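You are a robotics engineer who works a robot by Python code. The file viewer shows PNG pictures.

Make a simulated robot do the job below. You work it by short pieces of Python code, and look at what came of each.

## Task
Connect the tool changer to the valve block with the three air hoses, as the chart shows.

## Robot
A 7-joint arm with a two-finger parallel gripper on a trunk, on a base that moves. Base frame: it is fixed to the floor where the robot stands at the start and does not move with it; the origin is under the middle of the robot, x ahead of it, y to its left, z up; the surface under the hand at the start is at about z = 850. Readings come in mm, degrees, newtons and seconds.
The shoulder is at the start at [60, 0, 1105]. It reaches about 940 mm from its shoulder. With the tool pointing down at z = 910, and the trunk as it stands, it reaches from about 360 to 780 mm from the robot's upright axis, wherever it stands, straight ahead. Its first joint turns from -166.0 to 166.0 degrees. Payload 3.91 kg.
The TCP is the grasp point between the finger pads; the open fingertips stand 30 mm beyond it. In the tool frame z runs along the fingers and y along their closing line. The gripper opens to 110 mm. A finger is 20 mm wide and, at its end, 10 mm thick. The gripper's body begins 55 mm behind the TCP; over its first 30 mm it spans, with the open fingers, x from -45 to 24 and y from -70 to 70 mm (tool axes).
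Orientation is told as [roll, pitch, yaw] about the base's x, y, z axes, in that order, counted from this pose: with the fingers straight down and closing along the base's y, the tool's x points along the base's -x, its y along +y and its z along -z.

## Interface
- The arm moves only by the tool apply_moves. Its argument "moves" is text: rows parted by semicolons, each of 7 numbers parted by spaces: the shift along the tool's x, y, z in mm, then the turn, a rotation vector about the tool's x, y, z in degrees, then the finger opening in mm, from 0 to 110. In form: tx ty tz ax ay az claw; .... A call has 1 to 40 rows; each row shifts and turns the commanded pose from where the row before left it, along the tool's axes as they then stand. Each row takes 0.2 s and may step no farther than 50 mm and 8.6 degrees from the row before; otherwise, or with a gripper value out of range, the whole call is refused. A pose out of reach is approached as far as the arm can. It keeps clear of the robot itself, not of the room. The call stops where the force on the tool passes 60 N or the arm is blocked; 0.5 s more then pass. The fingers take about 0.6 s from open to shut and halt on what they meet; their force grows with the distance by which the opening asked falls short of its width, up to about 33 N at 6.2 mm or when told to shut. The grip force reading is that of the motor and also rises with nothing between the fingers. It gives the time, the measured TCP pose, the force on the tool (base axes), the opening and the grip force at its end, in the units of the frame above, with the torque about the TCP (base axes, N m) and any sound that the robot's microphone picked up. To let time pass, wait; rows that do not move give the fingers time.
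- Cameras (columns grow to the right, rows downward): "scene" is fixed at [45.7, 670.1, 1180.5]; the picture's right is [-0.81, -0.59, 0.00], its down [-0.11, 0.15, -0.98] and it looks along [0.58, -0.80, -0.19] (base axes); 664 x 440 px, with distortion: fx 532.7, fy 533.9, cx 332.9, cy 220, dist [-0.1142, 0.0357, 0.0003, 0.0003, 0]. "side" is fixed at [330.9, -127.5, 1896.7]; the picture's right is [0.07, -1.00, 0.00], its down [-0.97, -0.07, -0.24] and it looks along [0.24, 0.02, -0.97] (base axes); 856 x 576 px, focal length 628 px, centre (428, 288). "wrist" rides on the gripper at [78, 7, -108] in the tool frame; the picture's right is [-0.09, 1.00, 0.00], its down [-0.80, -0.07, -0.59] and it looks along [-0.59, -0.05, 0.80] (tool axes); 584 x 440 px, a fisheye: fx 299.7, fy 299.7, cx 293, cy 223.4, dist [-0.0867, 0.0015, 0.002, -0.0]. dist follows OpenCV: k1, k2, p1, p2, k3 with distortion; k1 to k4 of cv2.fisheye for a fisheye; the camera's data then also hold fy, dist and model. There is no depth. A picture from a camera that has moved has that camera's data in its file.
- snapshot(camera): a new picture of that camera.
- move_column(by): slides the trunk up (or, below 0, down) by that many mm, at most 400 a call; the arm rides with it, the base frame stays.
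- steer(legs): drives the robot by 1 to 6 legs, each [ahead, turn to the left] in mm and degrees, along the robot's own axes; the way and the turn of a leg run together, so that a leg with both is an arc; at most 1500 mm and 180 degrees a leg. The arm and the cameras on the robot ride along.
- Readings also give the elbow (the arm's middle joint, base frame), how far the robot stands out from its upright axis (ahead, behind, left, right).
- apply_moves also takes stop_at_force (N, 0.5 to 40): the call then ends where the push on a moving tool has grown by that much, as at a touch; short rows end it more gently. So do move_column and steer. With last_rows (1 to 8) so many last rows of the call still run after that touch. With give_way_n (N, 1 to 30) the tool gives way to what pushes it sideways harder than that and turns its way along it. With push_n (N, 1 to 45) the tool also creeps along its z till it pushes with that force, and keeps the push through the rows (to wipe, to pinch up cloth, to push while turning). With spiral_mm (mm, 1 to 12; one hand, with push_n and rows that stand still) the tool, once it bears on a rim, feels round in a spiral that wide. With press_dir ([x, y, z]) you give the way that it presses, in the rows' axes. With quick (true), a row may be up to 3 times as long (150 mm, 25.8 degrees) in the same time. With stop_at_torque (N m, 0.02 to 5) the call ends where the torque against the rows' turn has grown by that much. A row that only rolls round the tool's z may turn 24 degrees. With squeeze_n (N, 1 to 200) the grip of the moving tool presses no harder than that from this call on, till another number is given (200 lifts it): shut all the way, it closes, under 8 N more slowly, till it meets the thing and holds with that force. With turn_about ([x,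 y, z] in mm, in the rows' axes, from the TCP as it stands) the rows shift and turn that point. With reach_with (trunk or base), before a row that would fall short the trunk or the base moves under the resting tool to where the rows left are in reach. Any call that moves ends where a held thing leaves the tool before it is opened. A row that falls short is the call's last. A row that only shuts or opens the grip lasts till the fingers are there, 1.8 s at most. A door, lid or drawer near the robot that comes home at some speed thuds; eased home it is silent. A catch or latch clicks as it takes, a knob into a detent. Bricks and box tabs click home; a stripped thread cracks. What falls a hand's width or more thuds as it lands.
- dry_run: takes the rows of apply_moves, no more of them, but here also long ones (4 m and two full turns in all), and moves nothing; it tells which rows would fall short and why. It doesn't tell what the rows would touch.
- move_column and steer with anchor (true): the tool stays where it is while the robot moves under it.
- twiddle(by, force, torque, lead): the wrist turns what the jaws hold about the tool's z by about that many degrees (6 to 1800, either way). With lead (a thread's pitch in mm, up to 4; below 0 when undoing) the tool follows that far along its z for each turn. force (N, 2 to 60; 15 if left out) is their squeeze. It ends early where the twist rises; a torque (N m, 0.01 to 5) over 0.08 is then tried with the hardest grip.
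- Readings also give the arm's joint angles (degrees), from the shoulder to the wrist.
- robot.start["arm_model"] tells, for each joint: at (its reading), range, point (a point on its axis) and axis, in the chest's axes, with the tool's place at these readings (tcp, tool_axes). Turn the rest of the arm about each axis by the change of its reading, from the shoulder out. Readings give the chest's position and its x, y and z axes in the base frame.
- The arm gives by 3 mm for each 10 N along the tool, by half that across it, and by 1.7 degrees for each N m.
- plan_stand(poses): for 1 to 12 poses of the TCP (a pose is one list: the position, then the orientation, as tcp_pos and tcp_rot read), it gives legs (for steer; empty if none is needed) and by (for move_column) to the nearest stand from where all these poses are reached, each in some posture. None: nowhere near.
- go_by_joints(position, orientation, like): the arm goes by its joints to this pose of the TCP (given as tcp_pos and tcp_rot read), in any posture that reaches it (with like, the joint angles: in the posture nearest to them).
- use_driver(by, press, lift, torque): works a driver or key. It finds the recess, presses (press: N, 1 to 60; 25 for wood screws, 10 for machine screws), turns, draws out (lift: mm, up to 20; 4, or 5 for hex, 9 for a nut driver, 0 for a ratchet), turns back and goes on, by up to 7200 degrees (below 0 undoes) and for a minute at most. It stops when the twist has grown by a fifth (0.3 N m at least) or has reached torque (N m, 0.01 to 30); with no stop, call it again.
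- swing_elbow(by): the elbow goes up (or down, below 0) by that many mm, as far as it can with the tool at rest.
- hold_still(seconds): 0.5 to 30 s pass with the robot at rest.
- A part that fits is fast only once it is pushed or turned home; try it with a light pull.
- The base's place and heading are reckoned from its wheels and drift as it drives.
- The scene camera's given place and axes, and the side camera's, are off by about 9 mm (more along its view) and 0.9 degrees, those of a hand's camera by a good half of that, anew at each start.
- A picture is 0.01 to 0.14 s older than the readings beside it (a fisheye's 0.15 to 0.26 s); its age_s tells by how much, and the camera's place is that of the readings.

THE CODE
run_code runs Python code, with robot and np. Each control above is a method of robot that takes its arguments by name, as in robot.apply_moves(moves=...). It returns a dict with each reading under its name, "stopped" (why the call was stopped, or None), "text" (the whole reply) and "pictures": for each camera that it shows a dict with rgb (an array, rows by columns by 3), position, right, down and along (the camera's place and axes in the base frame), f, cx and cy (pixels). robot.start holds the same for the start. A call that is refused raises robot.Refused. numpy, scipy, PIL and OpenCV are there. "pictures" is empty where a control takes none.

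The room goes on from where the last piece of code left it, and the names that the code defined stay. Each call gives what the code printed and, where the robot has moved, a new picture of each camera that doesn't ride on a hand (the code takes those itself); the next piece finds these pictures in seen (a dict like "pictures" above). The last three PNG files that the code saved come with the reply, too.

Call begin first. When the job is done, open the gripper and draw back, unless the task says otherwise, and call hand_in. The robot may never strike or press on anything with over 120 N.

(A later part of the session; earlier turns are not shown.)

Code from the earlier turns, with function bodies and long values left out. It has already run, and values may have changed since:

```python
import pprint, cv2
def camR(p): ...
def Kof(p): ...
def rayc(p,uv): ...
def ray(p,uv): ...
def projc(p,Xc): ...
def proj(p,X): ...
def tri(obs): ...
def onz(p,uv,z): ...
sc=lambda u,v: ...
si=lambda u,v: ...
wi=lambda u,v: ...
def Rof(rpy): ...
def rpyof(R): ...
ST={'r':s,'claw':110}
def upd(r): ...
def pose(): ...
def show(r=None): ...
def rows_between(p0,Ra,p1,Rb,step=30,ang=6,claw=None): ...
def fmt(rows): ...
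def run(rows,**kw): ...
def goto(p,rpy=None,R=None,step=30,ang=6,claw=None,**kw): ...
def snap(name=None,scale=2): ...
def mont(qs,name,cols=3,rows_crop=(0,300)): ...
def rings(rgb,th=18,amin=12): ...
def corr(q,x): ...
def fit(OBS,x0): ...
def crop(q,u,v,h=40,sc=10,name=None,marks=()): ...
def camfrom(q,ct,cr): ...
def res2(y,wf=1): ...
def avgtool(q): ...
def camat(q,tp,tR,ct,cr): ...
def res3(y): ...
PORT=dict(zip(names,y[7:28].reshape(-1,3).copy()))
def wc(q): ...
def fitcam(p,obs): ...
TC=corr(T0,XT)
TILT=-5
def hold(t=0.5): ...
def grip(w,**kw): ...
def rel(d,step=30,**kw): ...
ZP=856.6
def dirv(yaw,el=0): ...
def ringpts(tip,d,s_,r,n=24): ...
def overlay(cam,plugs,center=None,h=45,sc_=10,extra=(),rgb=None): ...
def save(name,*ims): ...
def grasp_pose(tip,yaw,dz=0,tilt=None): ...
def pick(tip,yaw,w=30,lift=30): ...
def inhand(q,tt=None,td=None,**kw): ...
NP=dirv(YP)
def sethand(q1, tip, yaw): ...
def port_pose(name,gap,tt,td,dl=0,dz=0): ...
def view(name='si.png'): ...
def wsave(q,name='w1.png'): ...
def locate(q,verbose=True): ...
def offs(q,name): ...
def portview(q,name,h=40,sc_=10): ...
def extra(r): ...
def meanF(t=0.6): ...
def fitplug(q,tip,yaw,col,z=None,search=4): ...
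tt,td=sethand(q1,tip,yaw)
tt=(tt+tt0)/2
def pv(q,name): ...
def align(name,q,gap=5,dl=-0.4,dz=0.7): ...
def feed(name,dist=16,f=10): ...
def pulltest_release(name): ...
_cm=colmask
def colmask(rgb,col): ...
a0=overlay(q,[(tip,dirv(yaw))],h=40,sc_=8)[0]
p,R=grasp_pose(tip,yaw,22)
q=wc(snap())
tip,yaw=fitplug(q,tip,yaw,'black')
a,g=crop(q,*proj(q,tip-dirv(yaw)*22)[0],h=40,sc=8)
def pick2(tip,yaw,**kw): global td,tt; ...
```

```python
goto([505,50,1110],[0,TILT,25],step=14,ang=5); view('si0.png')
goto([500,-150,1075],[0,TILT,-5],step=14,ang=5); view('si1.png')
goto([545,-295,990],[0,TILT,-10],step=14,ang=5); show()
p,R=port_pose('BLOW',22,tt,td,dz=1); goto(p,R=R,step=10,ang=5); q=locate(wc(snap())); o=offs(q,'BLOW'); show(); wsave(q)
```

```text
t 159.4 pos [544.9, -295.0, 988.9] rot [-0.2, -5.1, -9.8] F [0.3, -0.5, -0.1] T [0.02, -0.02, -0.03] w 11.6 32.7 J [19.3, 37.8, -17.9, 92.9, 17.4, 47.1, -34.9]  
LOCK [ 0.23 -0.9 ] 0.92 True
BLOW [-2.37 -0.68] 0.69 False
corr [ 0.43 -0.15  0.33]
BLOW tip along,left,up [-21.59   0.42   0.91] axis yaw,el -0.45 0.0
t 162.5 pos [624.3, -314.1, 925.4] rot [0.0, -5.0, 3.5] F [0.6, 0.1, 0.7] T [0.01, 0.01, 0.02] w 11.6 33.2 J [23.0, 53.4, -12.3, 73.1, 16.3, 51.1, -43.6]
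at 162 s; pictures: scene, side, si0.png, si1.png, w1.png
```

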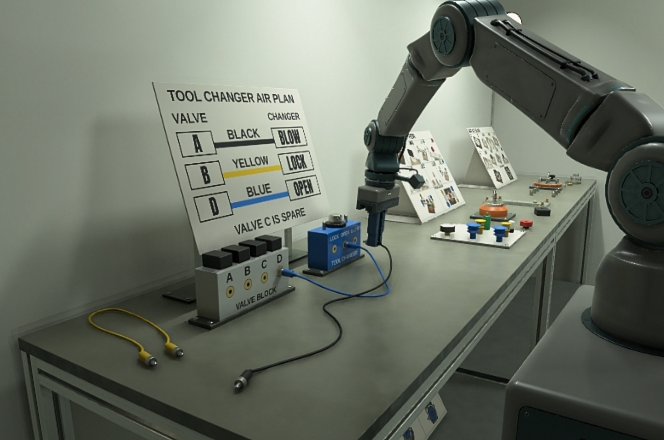

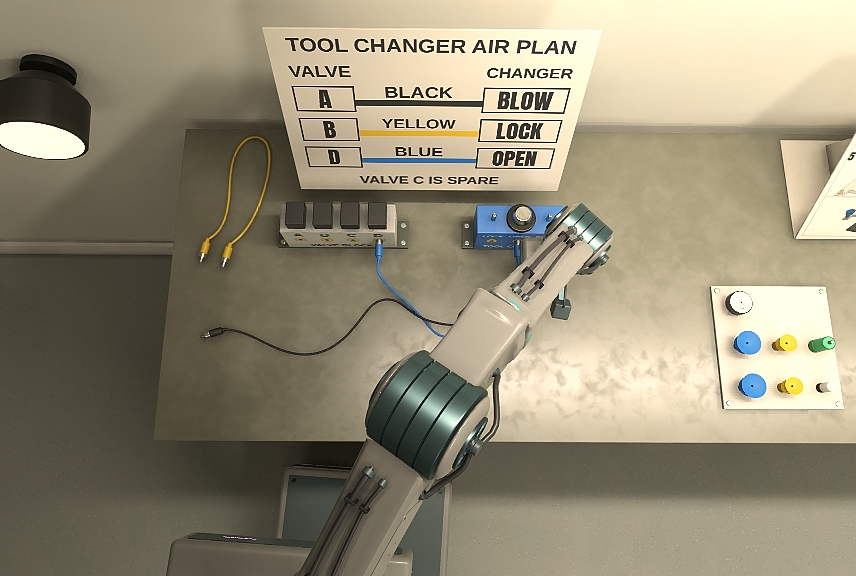

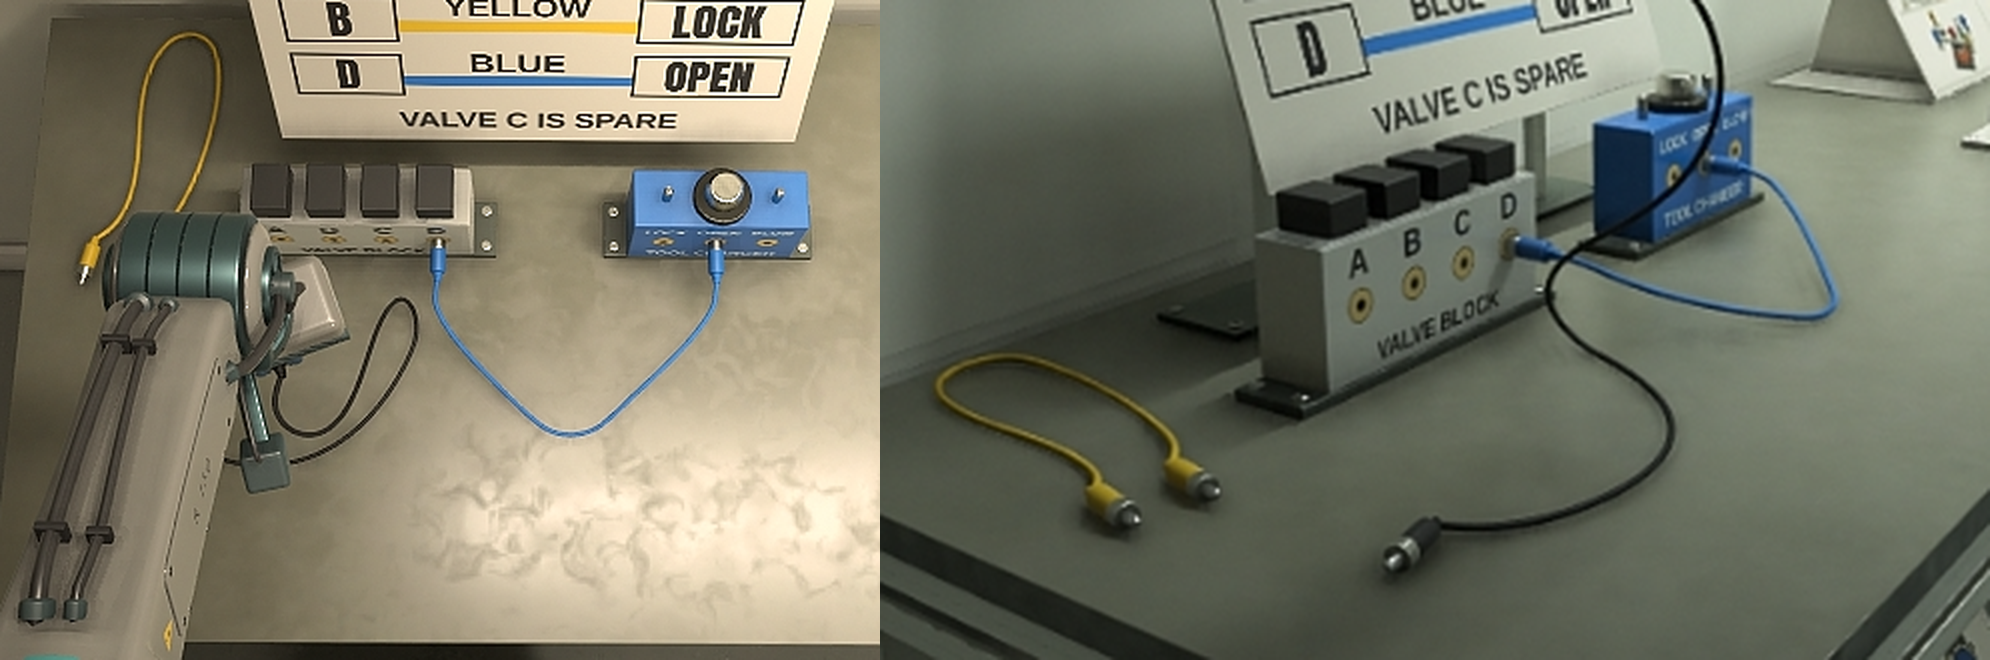

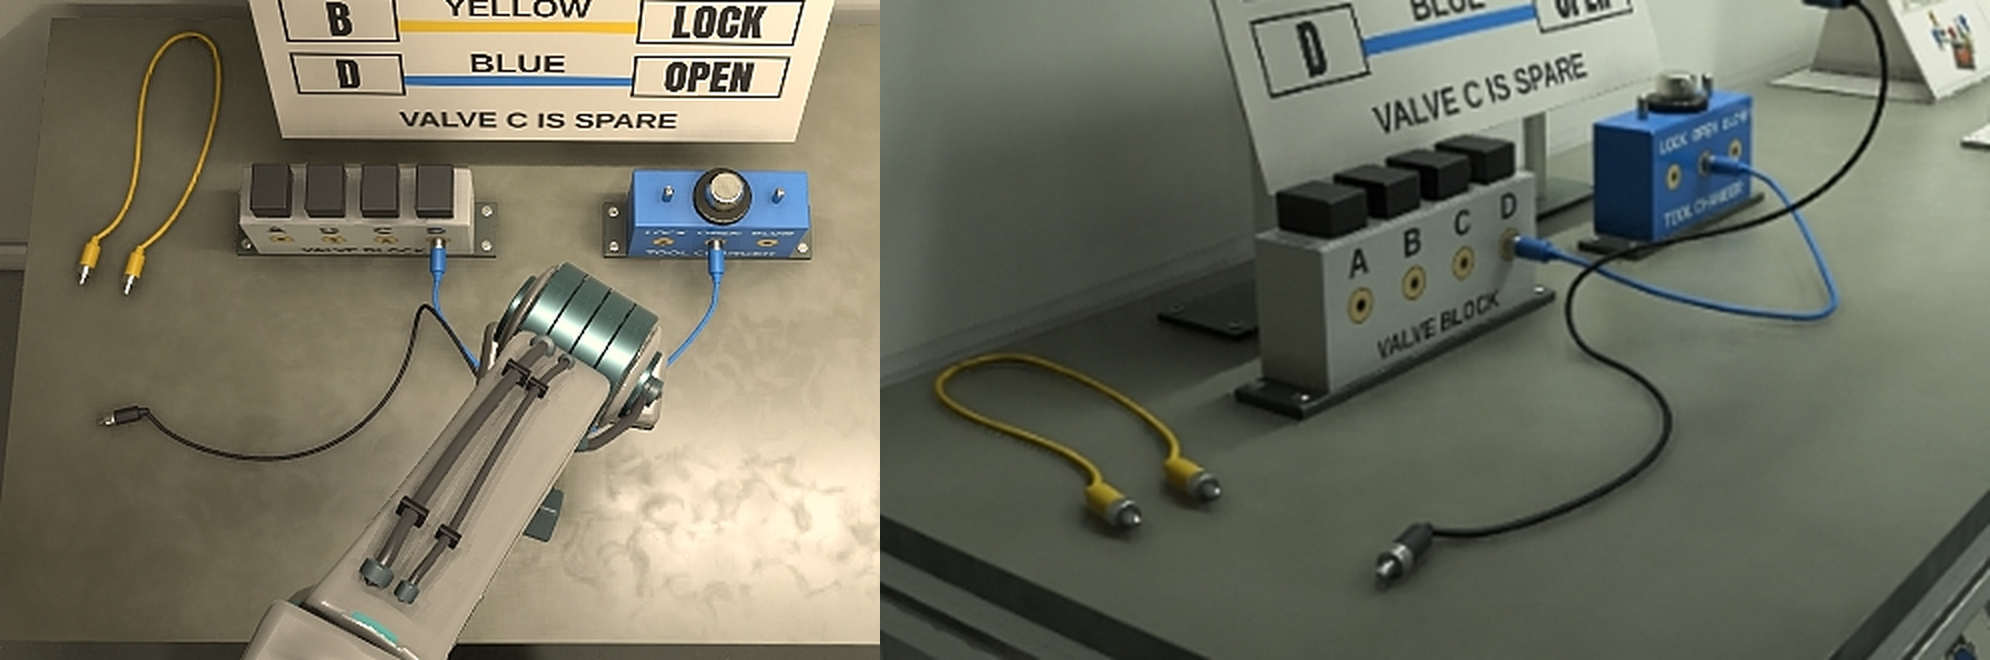

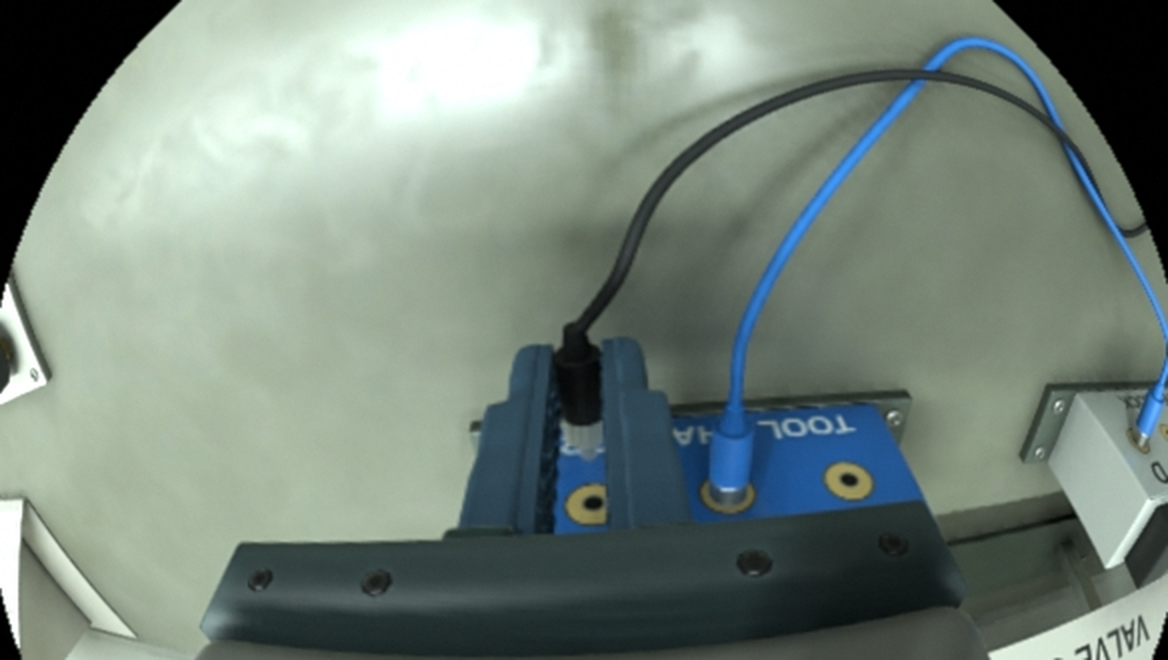

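```python
qa=align('BLOW',q,dz=0.9)
q,o,r=feed('BLOW')
save('c1.png',pv(qa,'BLOW')[0],*pv(q,'BLOW'))
```

```text
BLOW tip along,left,up [-21.59   0.42   0.91] axis yaw,el -0.45 0.0
BLOW tip along,left,up [-5.25 -0.25  1.05] axis yaw,el 0.01 -0.06
STOPPED stopped in row 15: the force on the tool changed by as much as was asked; the commanded pose now lies on the row's line, as far along as the tool got
  >> stopped in row 15: the force on the tool changed by as much as was asked; the commanded pose now lies on the row's line, as far along as the tool got
F [-2.8  -0.77 -0.06]
BLOW tip along,left,up [ 3.24 -0.44  1.2 ] axis yaw,el -0.15 -0.26
at 169 s; pictures: scene, side, c1.png
```

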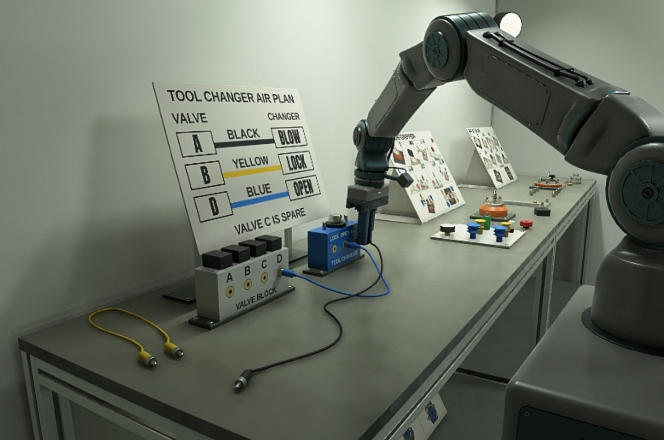

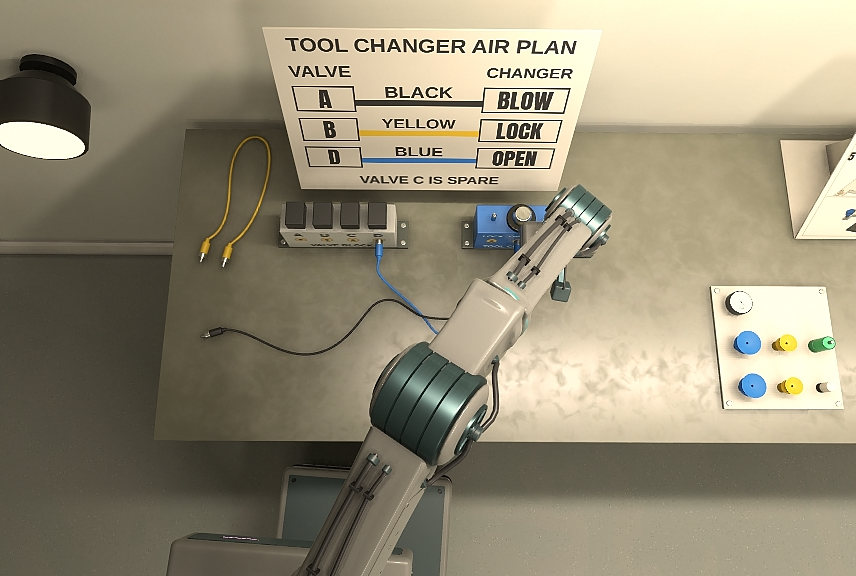

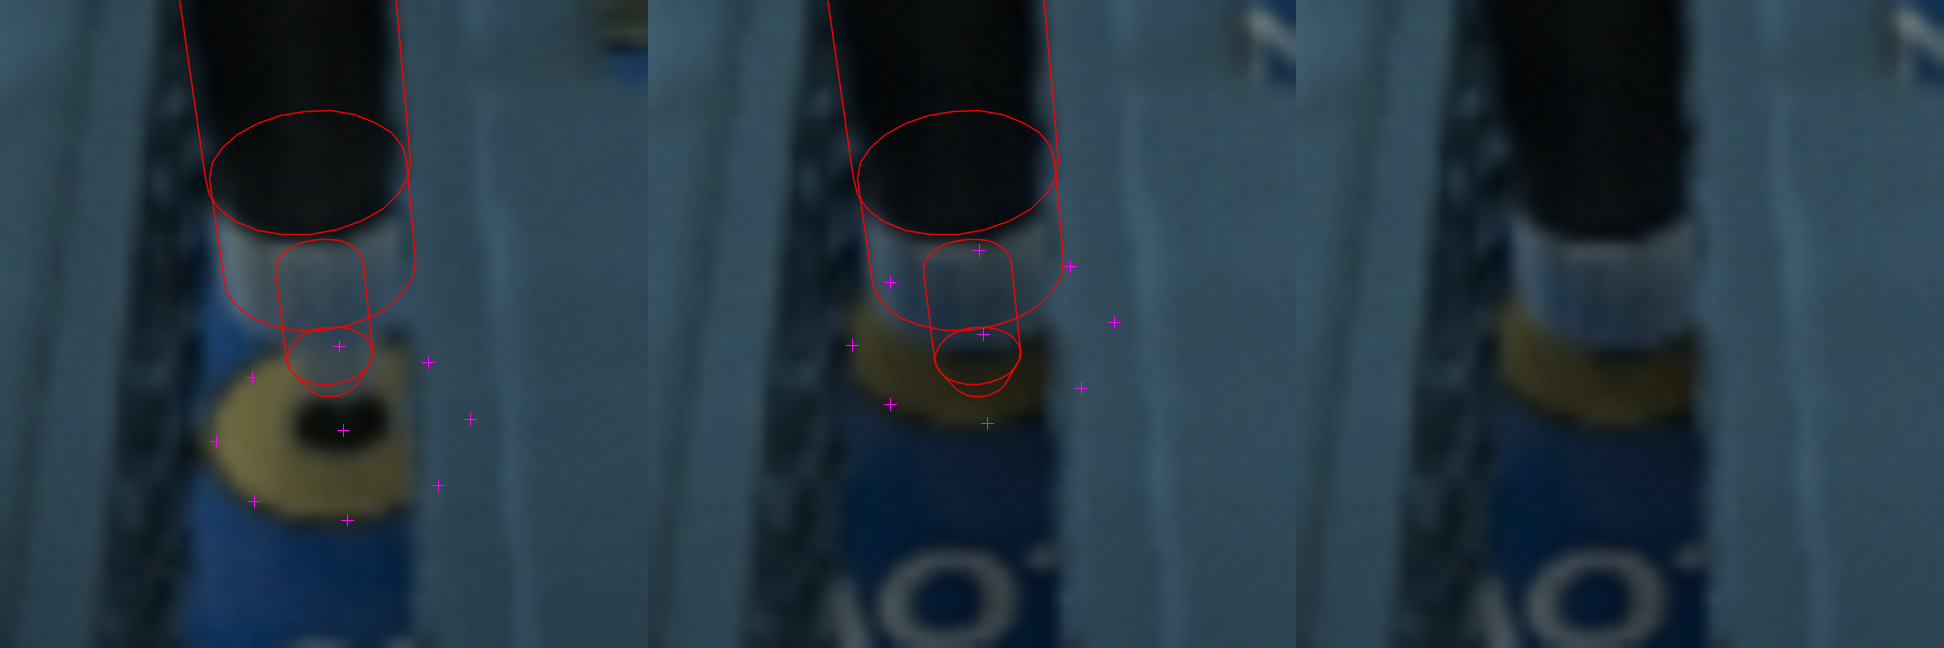

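```python
q,o,r=feed('BLOW',17,25); show()
save('c1.png',*pv(q,'BLOW'))
if 'snap' in r['text'] and o[0]>6:
    if pulltest_release('BLOW'): goto([560,-300,1000],[0,TILT,4]); view()
```

```text
STOPPED stopped in row 17: the force on the tool changed by as much as was asked; the commanded pose now lies on the row's line, as far along as the tool got
  >> heard: snap | stopped in row 17: the force on the tool changed by as much as was asked; the commanded pose now lies on the row's line, as far along as the tool got
F [-7.2  -0.64  0.52]
BLOW tip along,left,up [ 7.8  -0.63  0.86] axis yaw,el -0.22 -0.55
t 174.0 pos [654.5, -313.3, 925.1] rot [0.3, -4.5, 3.8] F [-6.1, 0.8, -0.6] T [0.01, 0.13, 0.06] w 11.6 33.2 J [22.4, 57.9, -12.2, 63.7, 15.6, 56.3, -40.8]  
[-3.   -1.65  0.54]
[ 0.73 -2.48  0.04]
[ 5.66 -3.47 -2.46]
BLOW tip along,left,up [ 8.12 -0.25  0.6 ] axis yaw,el -0.18 0.17
[-0.62 -0.24 -1.62]
at 184 s; pictures: scene, side, c1.png, c0.png, si.png
```

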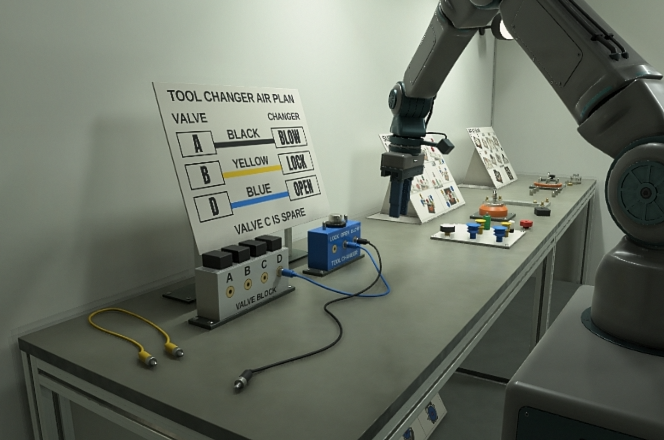

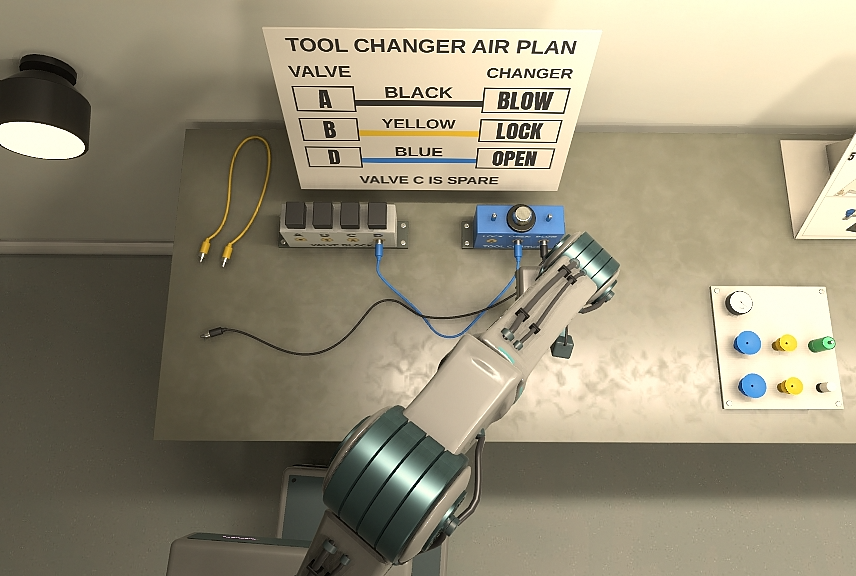

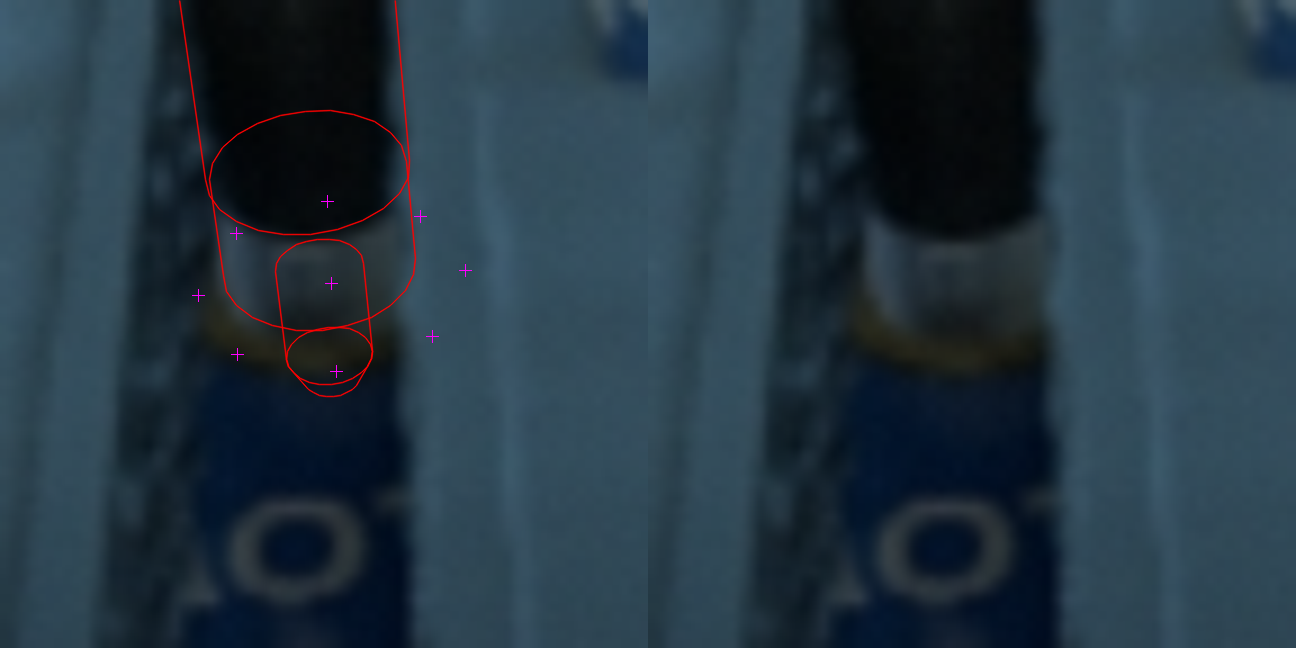

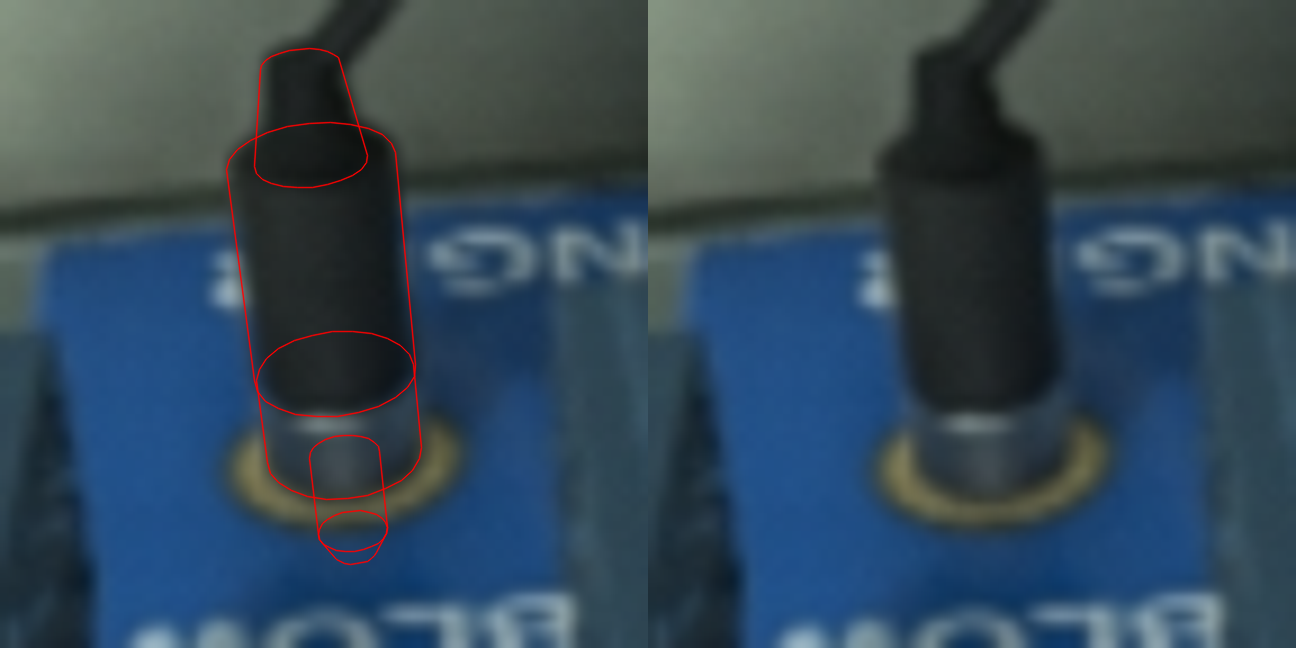

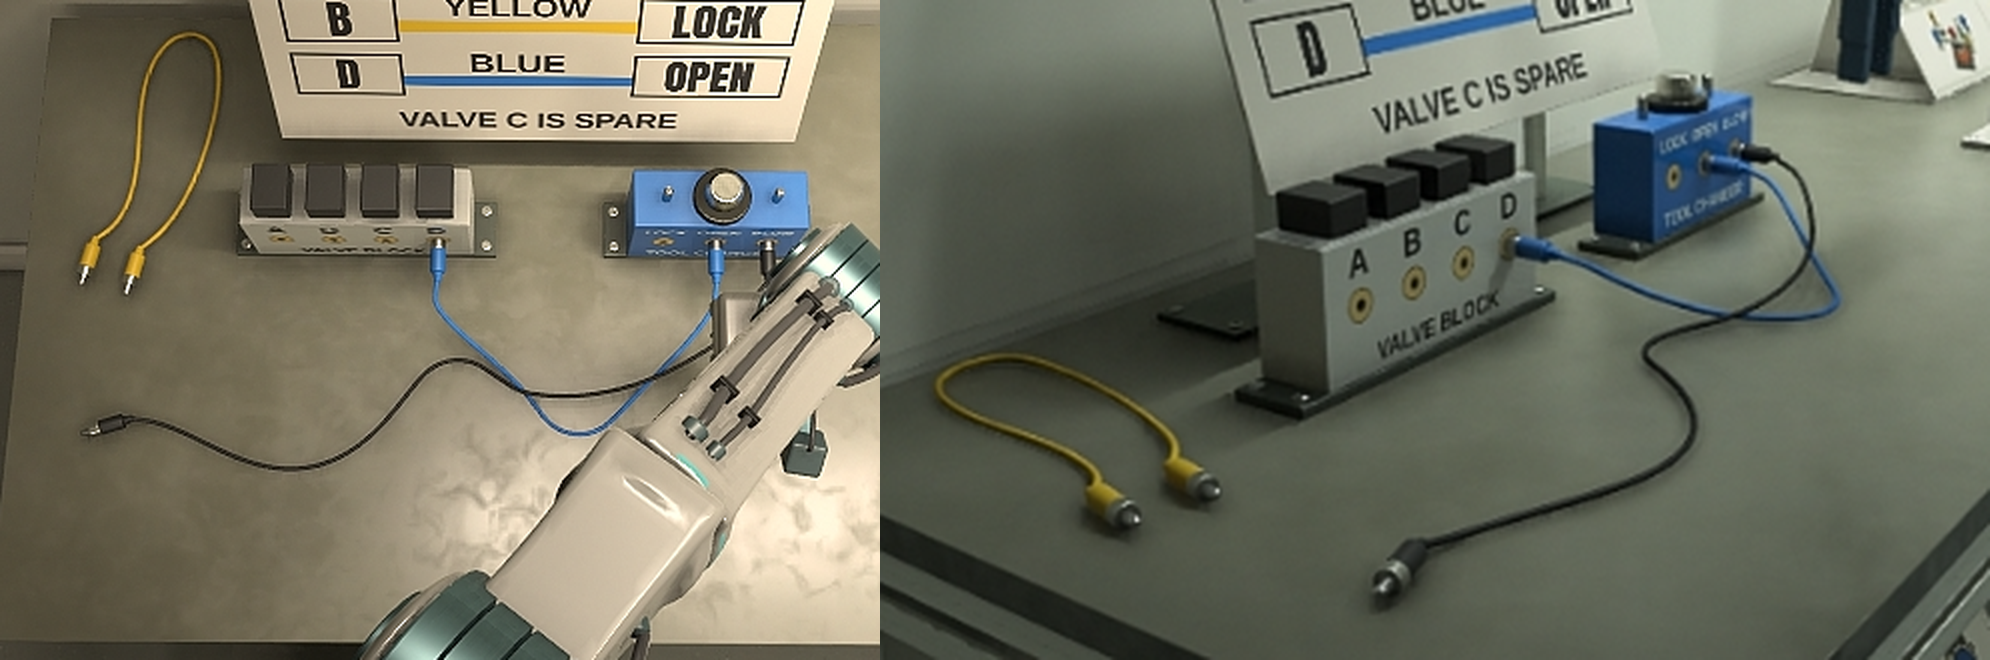

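```python
vs=lambda u,v:(160+(u+.5)/2-.5,120+(v+.5)/2-.5)
t1=onz(TC,vs(80,434),ZP); t2=onz(TC,vs(133,419),ZP); d=t1-t2; yaw=np.degrees(np.arctan2(d[1],d[0])); tip=t1; print(tip,yaw)
goto([520,30,1000],[0,TILT,55])
p,R=grasp_pose(tip,yaw,50); goto(p,R=R,claw=30); q=wc(snap()); show(); wsave(q)
tip,yaw=fitplug(q,tip,yaw,'black'); print(tip,yaw); a0=overlay(q,[(tip,dirv(yaw))],h=40,sc_=8)[0]
p,R=grasp_pose(tip,yaw,22); goto(p,R=R,claw=30); q=wc(snap())
tip,yaw=fitplug(q,tip,yaw,'black'); print(tip,yaw)
save('c1.png',a0,overlay(q,[(tip,dirv(yaw))],h=40,sc_=8)[0])
```

```text
[476.09 252.69 856.6 ] 110.72936205290661
t 190.7 pos [486.3, 225.2, 931.5] rot [0.2, -5.0, 110.6] F [-0.2, 0.1, 0.2] T [0.03, -0.02, 0.03] w 30.6 0.1 J [-12.4, 35.3, 16.9, 109.9, -8.1, 35.9, -77.7]  
[476.59 253.53 856.6 ] 111.98814142963646
[477.3  253.73 856.6 ] 111.84227571815299
at 192 s; pictures: scene, side, w1.png, c1.png
```

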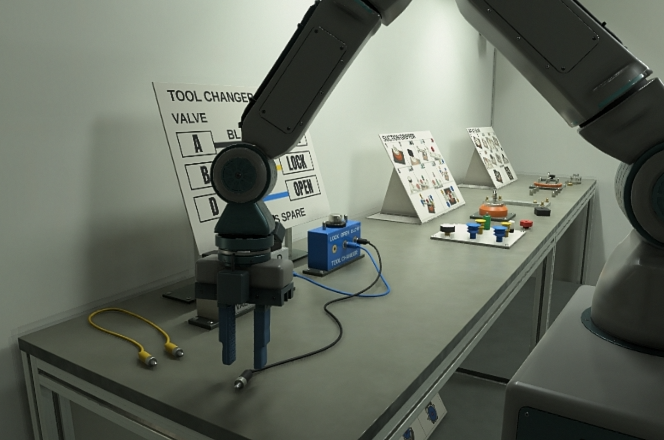

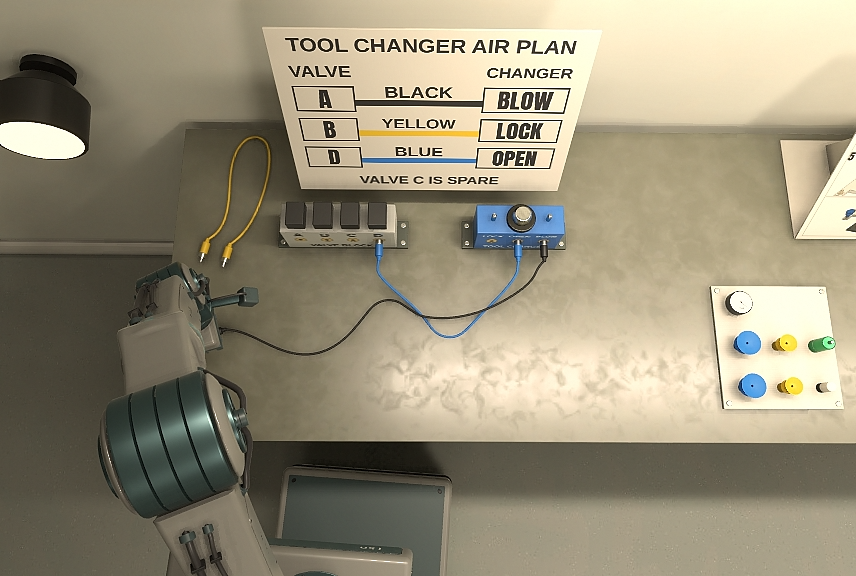

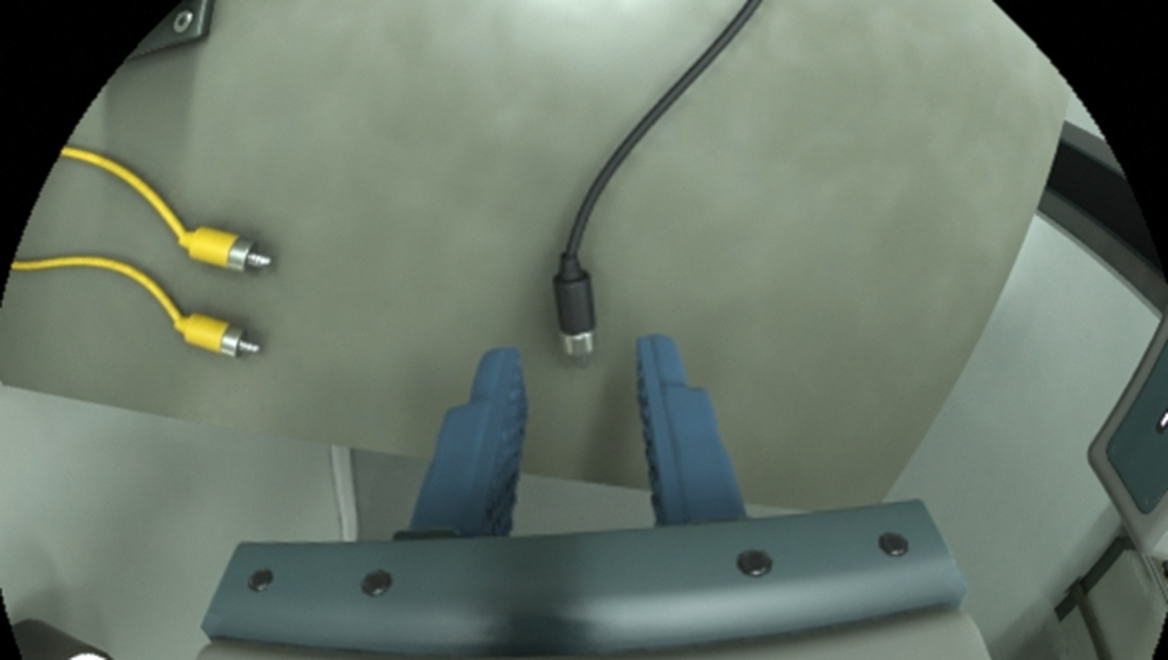

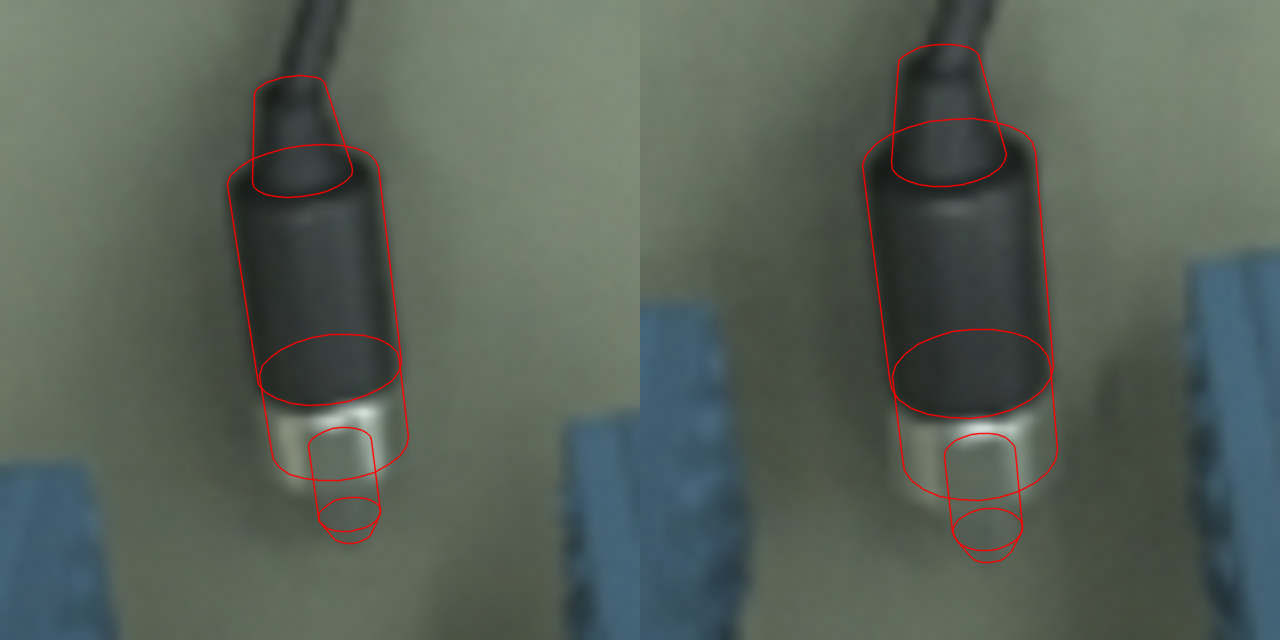

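```python
if pick2(tip,yaw-0.7):
    goto([510,170,928],[0,TILT,70],step=12,ang=5)
    goto([555,110,928],[0,TILT,25],step=12,ang=5)
    p,R=port_pose('A',22,tt,td,dz=1); goto(p,R=R,step=10,ang=5); q=locate(wc(snap())); o=offs(q,'A'); show(); wsave(q)
```

```text
delta [ 1.62  0.34 -7.89]
at [488.29 225.   882.16] want [487.83 226.49 881.9 ]
t 196.2 pos [488.9, 225.6, 880.9] rot [-0.1, -5.1, 111.2] F [-0.2, 0.8, -0.8] T [-0.02, -0.03, 0.01] w 11.5 32.9 J [-13.6, 41.2, 15.5, 109.7, -10.1, 30.0, -77.1]  
t 198.3 pos [487.6, 226.4, 911.8] rot [-0.1, -5.1, 111.2] F [0.4, 0.1, -0.2] T [-0.01, 0.02, -0.02] w 11.5 32.7 J [-12.6, 37.8, 16.8, 109.8, -9.3, 33.4, -77.5]  
[-28.36  -0.4   28.21] [-28.2   -0.4   28.09] [-1.    0.    0.09]
A [-2.65 -0.52] 0.77 False
C [ 0.85 -0.73] 1.11 True
D [-1.03  3.74] 0.36 False
corr [ 0.14 -0.53  0.51]
A tip along,left,up [-22.83  -0.25   1.45] axis yaw,el -0.0 -0.32
t 204.6 pos [593.8, 93.8, 925.4] rot [0.1, -4.8, 4.0] F [0.0, 0.3, 0.5] T [0.0, 0.01, -0.03] w 11.5 33.5 J [-20.8, 40.5, -14.7, 100.3, 15.5, 36.4, -6.2]
at 205 s; pictures: scene, side, c1.png, w1.png
```

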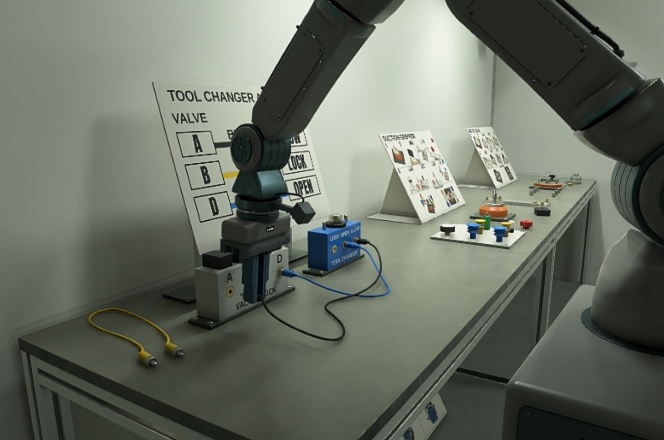

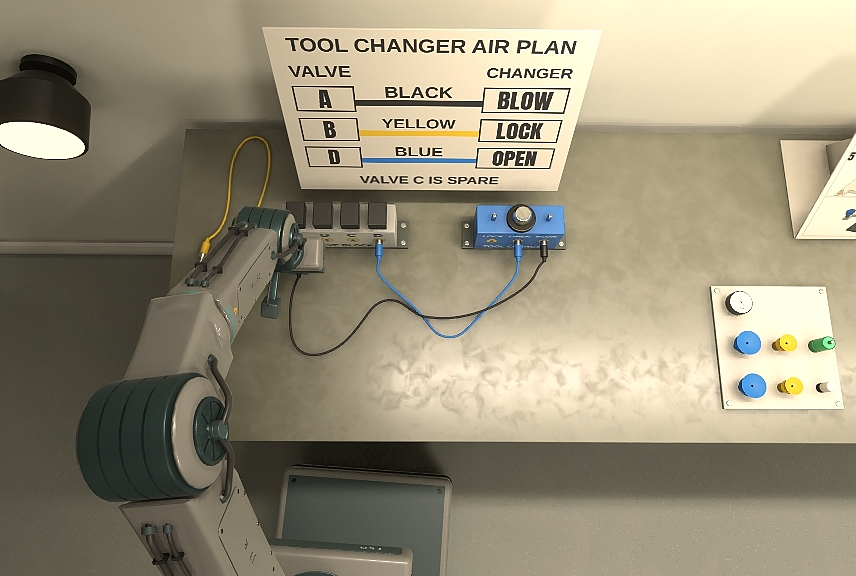

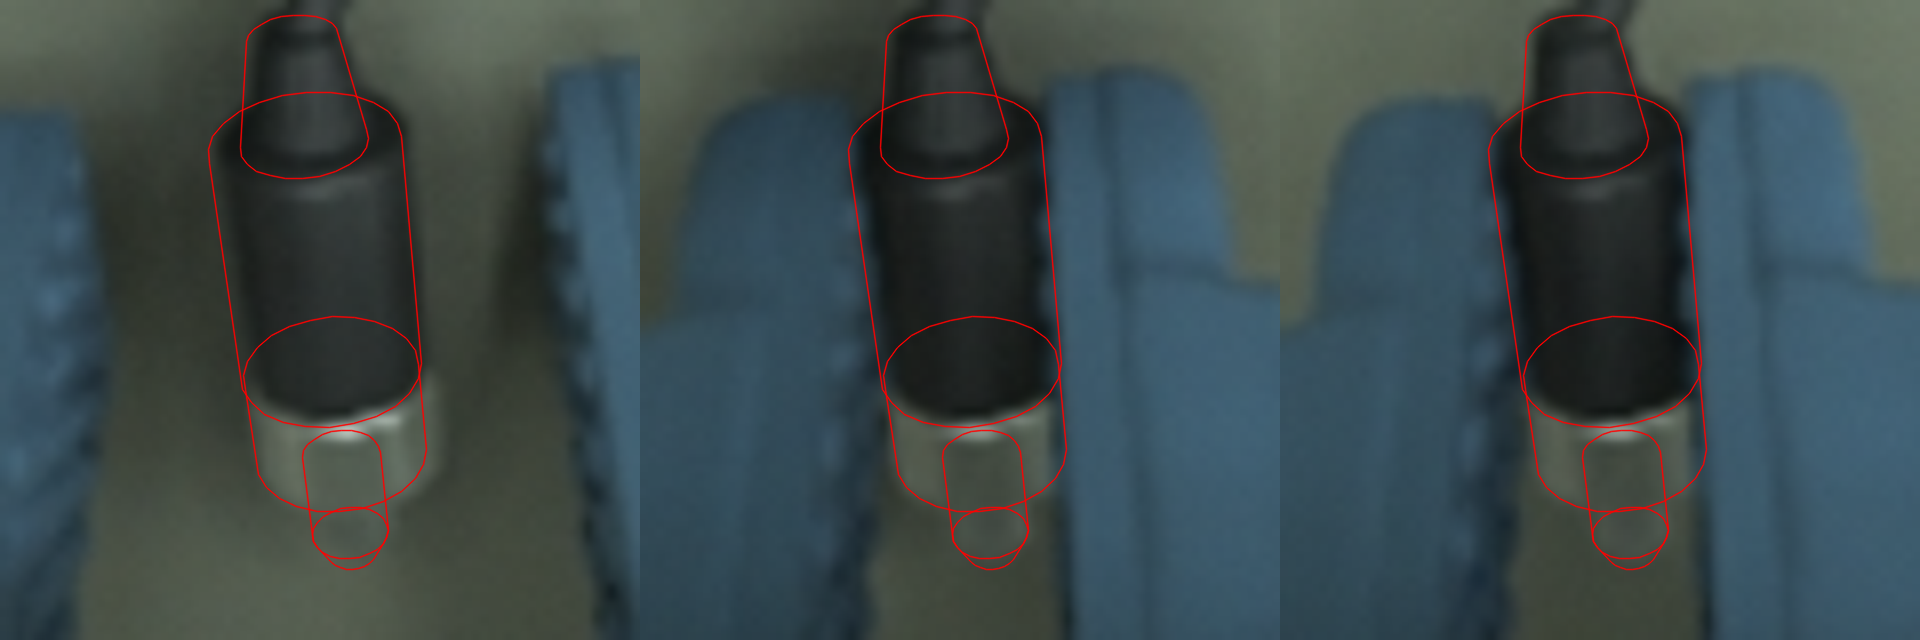

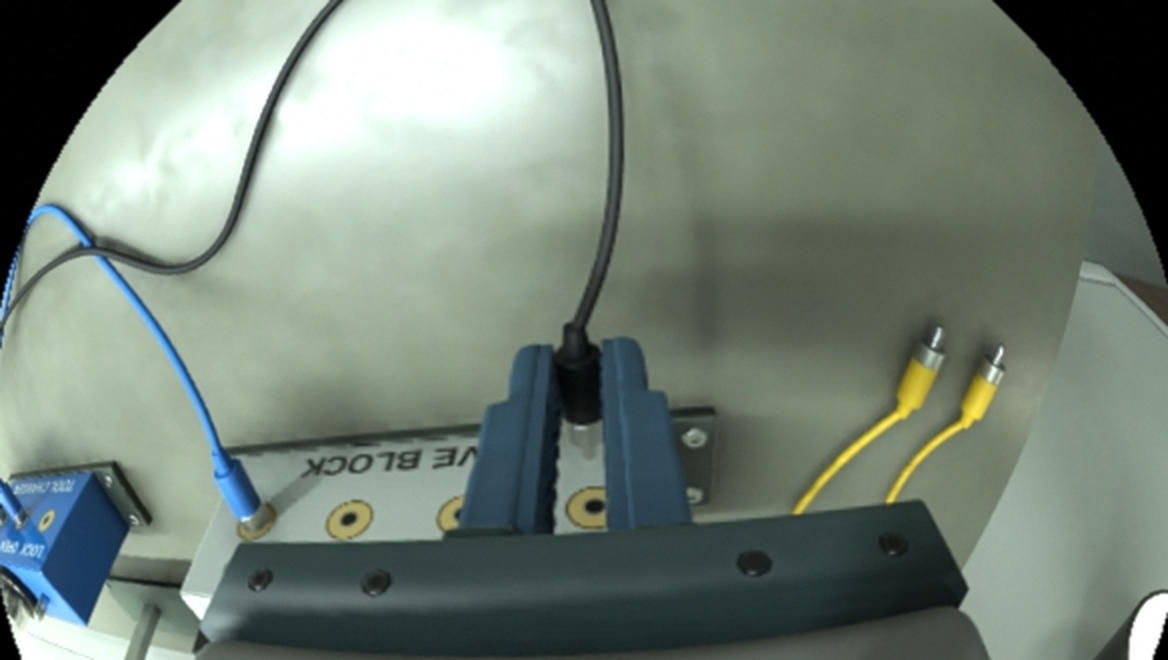

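```python
tt=tt+np.array([0.8,0,0])
qa=align('A',q,dz=0.9)
q,o,r=feed('A')
save('c1.png',pv(qa,'A')[0],*pv(q,'A'))
```

```text
A tip along,left,up [-23.63  -0.25   1.38] axis yaw,el -0.0 -0.32
A tip along,left,up [-5.24  0.35  1.02] axis yaw,el 0.01 -0.34
A tip along,left,up [-4.54 -0.19  0.82] axis yaw,el -0.01 -0.32
STOPPED stopped in row 14: the force on the tool changed by as much as was asked; the commanded pose now lies on the row's line, as far along as the tool got
  >> stopped in row 14: the force on the tool changed by as much as was asked; the commanded pose now lies on the row's line, as far along as the tool got
F [-2.15  1.88  0.35]
A tip along,left,up [ 3.84 -0.97  0.33] axis yaw,el 0.37 -0.4
at 212 s; pictures: scene, side, c1.png
```

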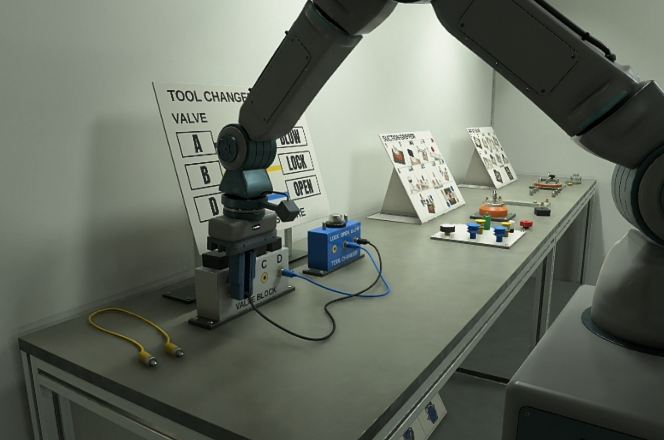

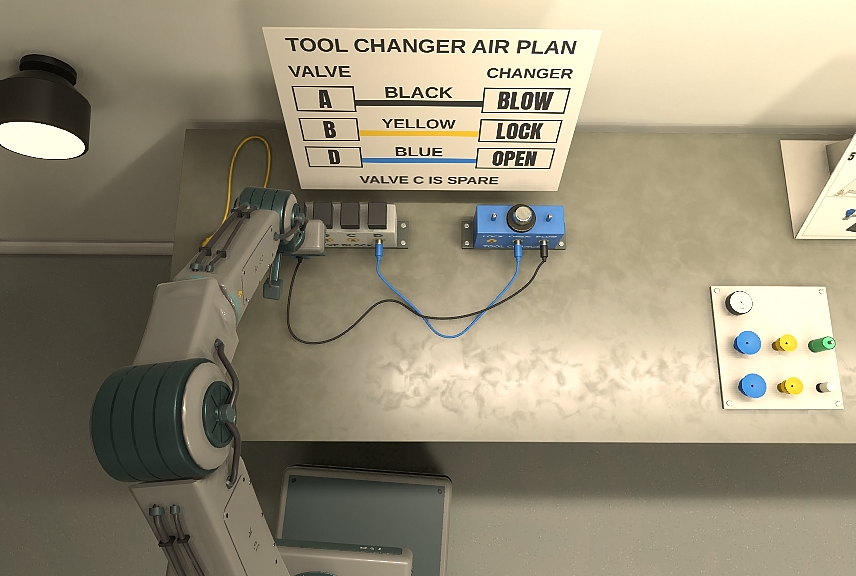

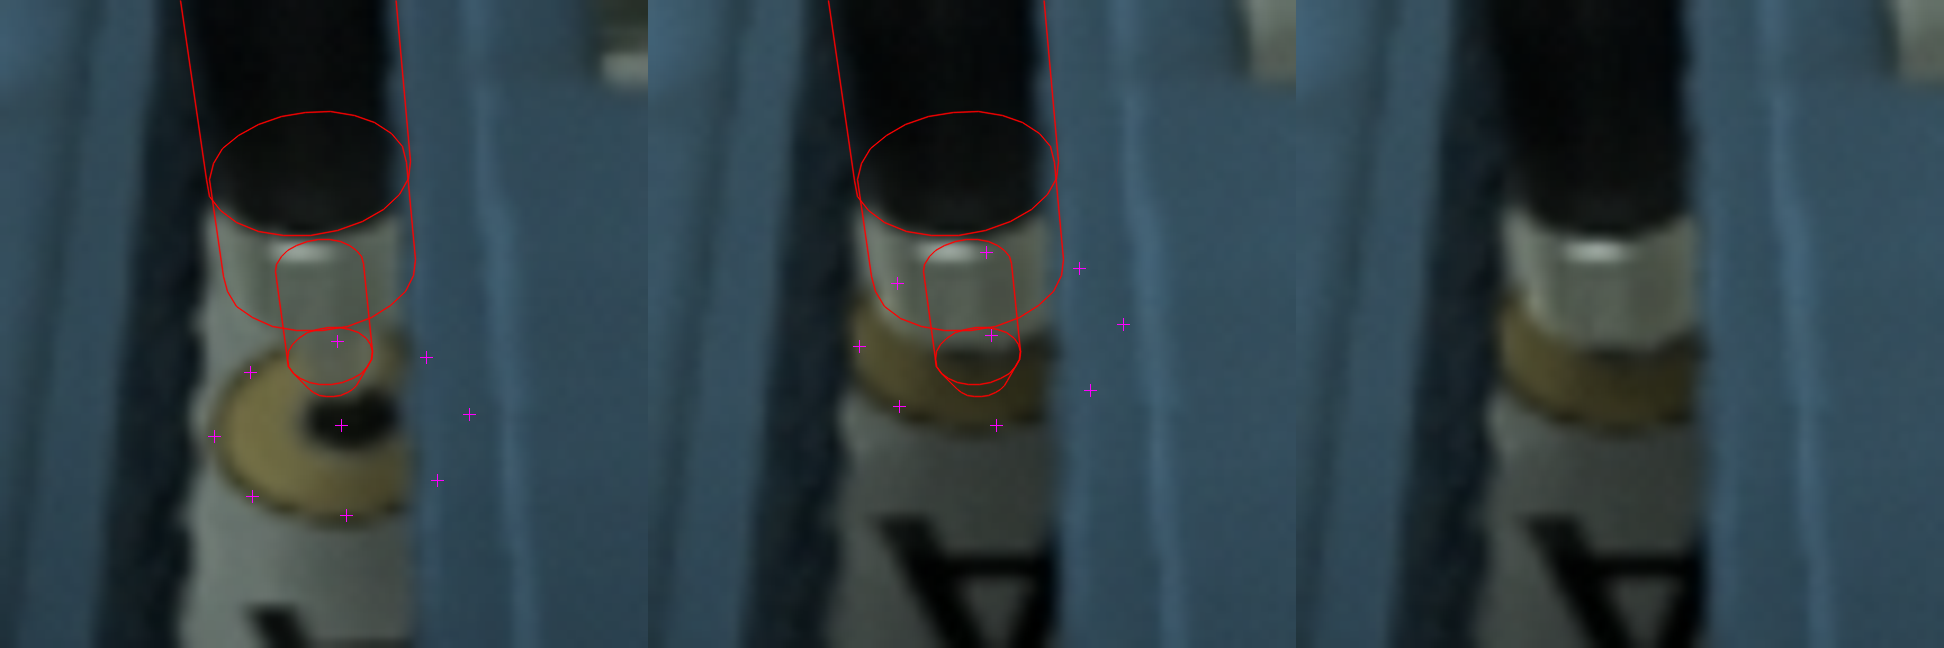

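```python
q,o,r=feed('A',16,25); show()
save('c1.png',*pv(q,'A'))
if 'snap' in r['text'] and o[0]>6:
    if pulltest_release('A'): goto([560,120,1000],[0,TILT,4]); view()
```

```text
>> heard: snap
F [-26.87   2.76   4.98]
A tip along,left,up [ 8.04 -0.6   0.43] axis yaw,el 0.08 -1.78
t 216.3 pos [627.5, 94.8, 925.6] rot [0.4, -3.3, 4.1] F [-27.8, 0.8, 5.3] T [0.06, 0.56, 0.04] w 11.4 33.0 J [-19.3, 45.2, -14.4, 90.9, 15.0, 42.7, -5.5]  
[-4.19  2.57 -0.13]
[ 0.01  3.06 -0.74]
[ 2.49  2.67 -0.95]
[ 4.8   3.3  -1.06]
A tip along,left,up [ 7.69 -0.53  0.73] axis yaw,el 0.03 0.16
[-0.36  2.99 -0.14]
at 228 s; pictures: scene, side, c1.png, c0.png, si.png
```

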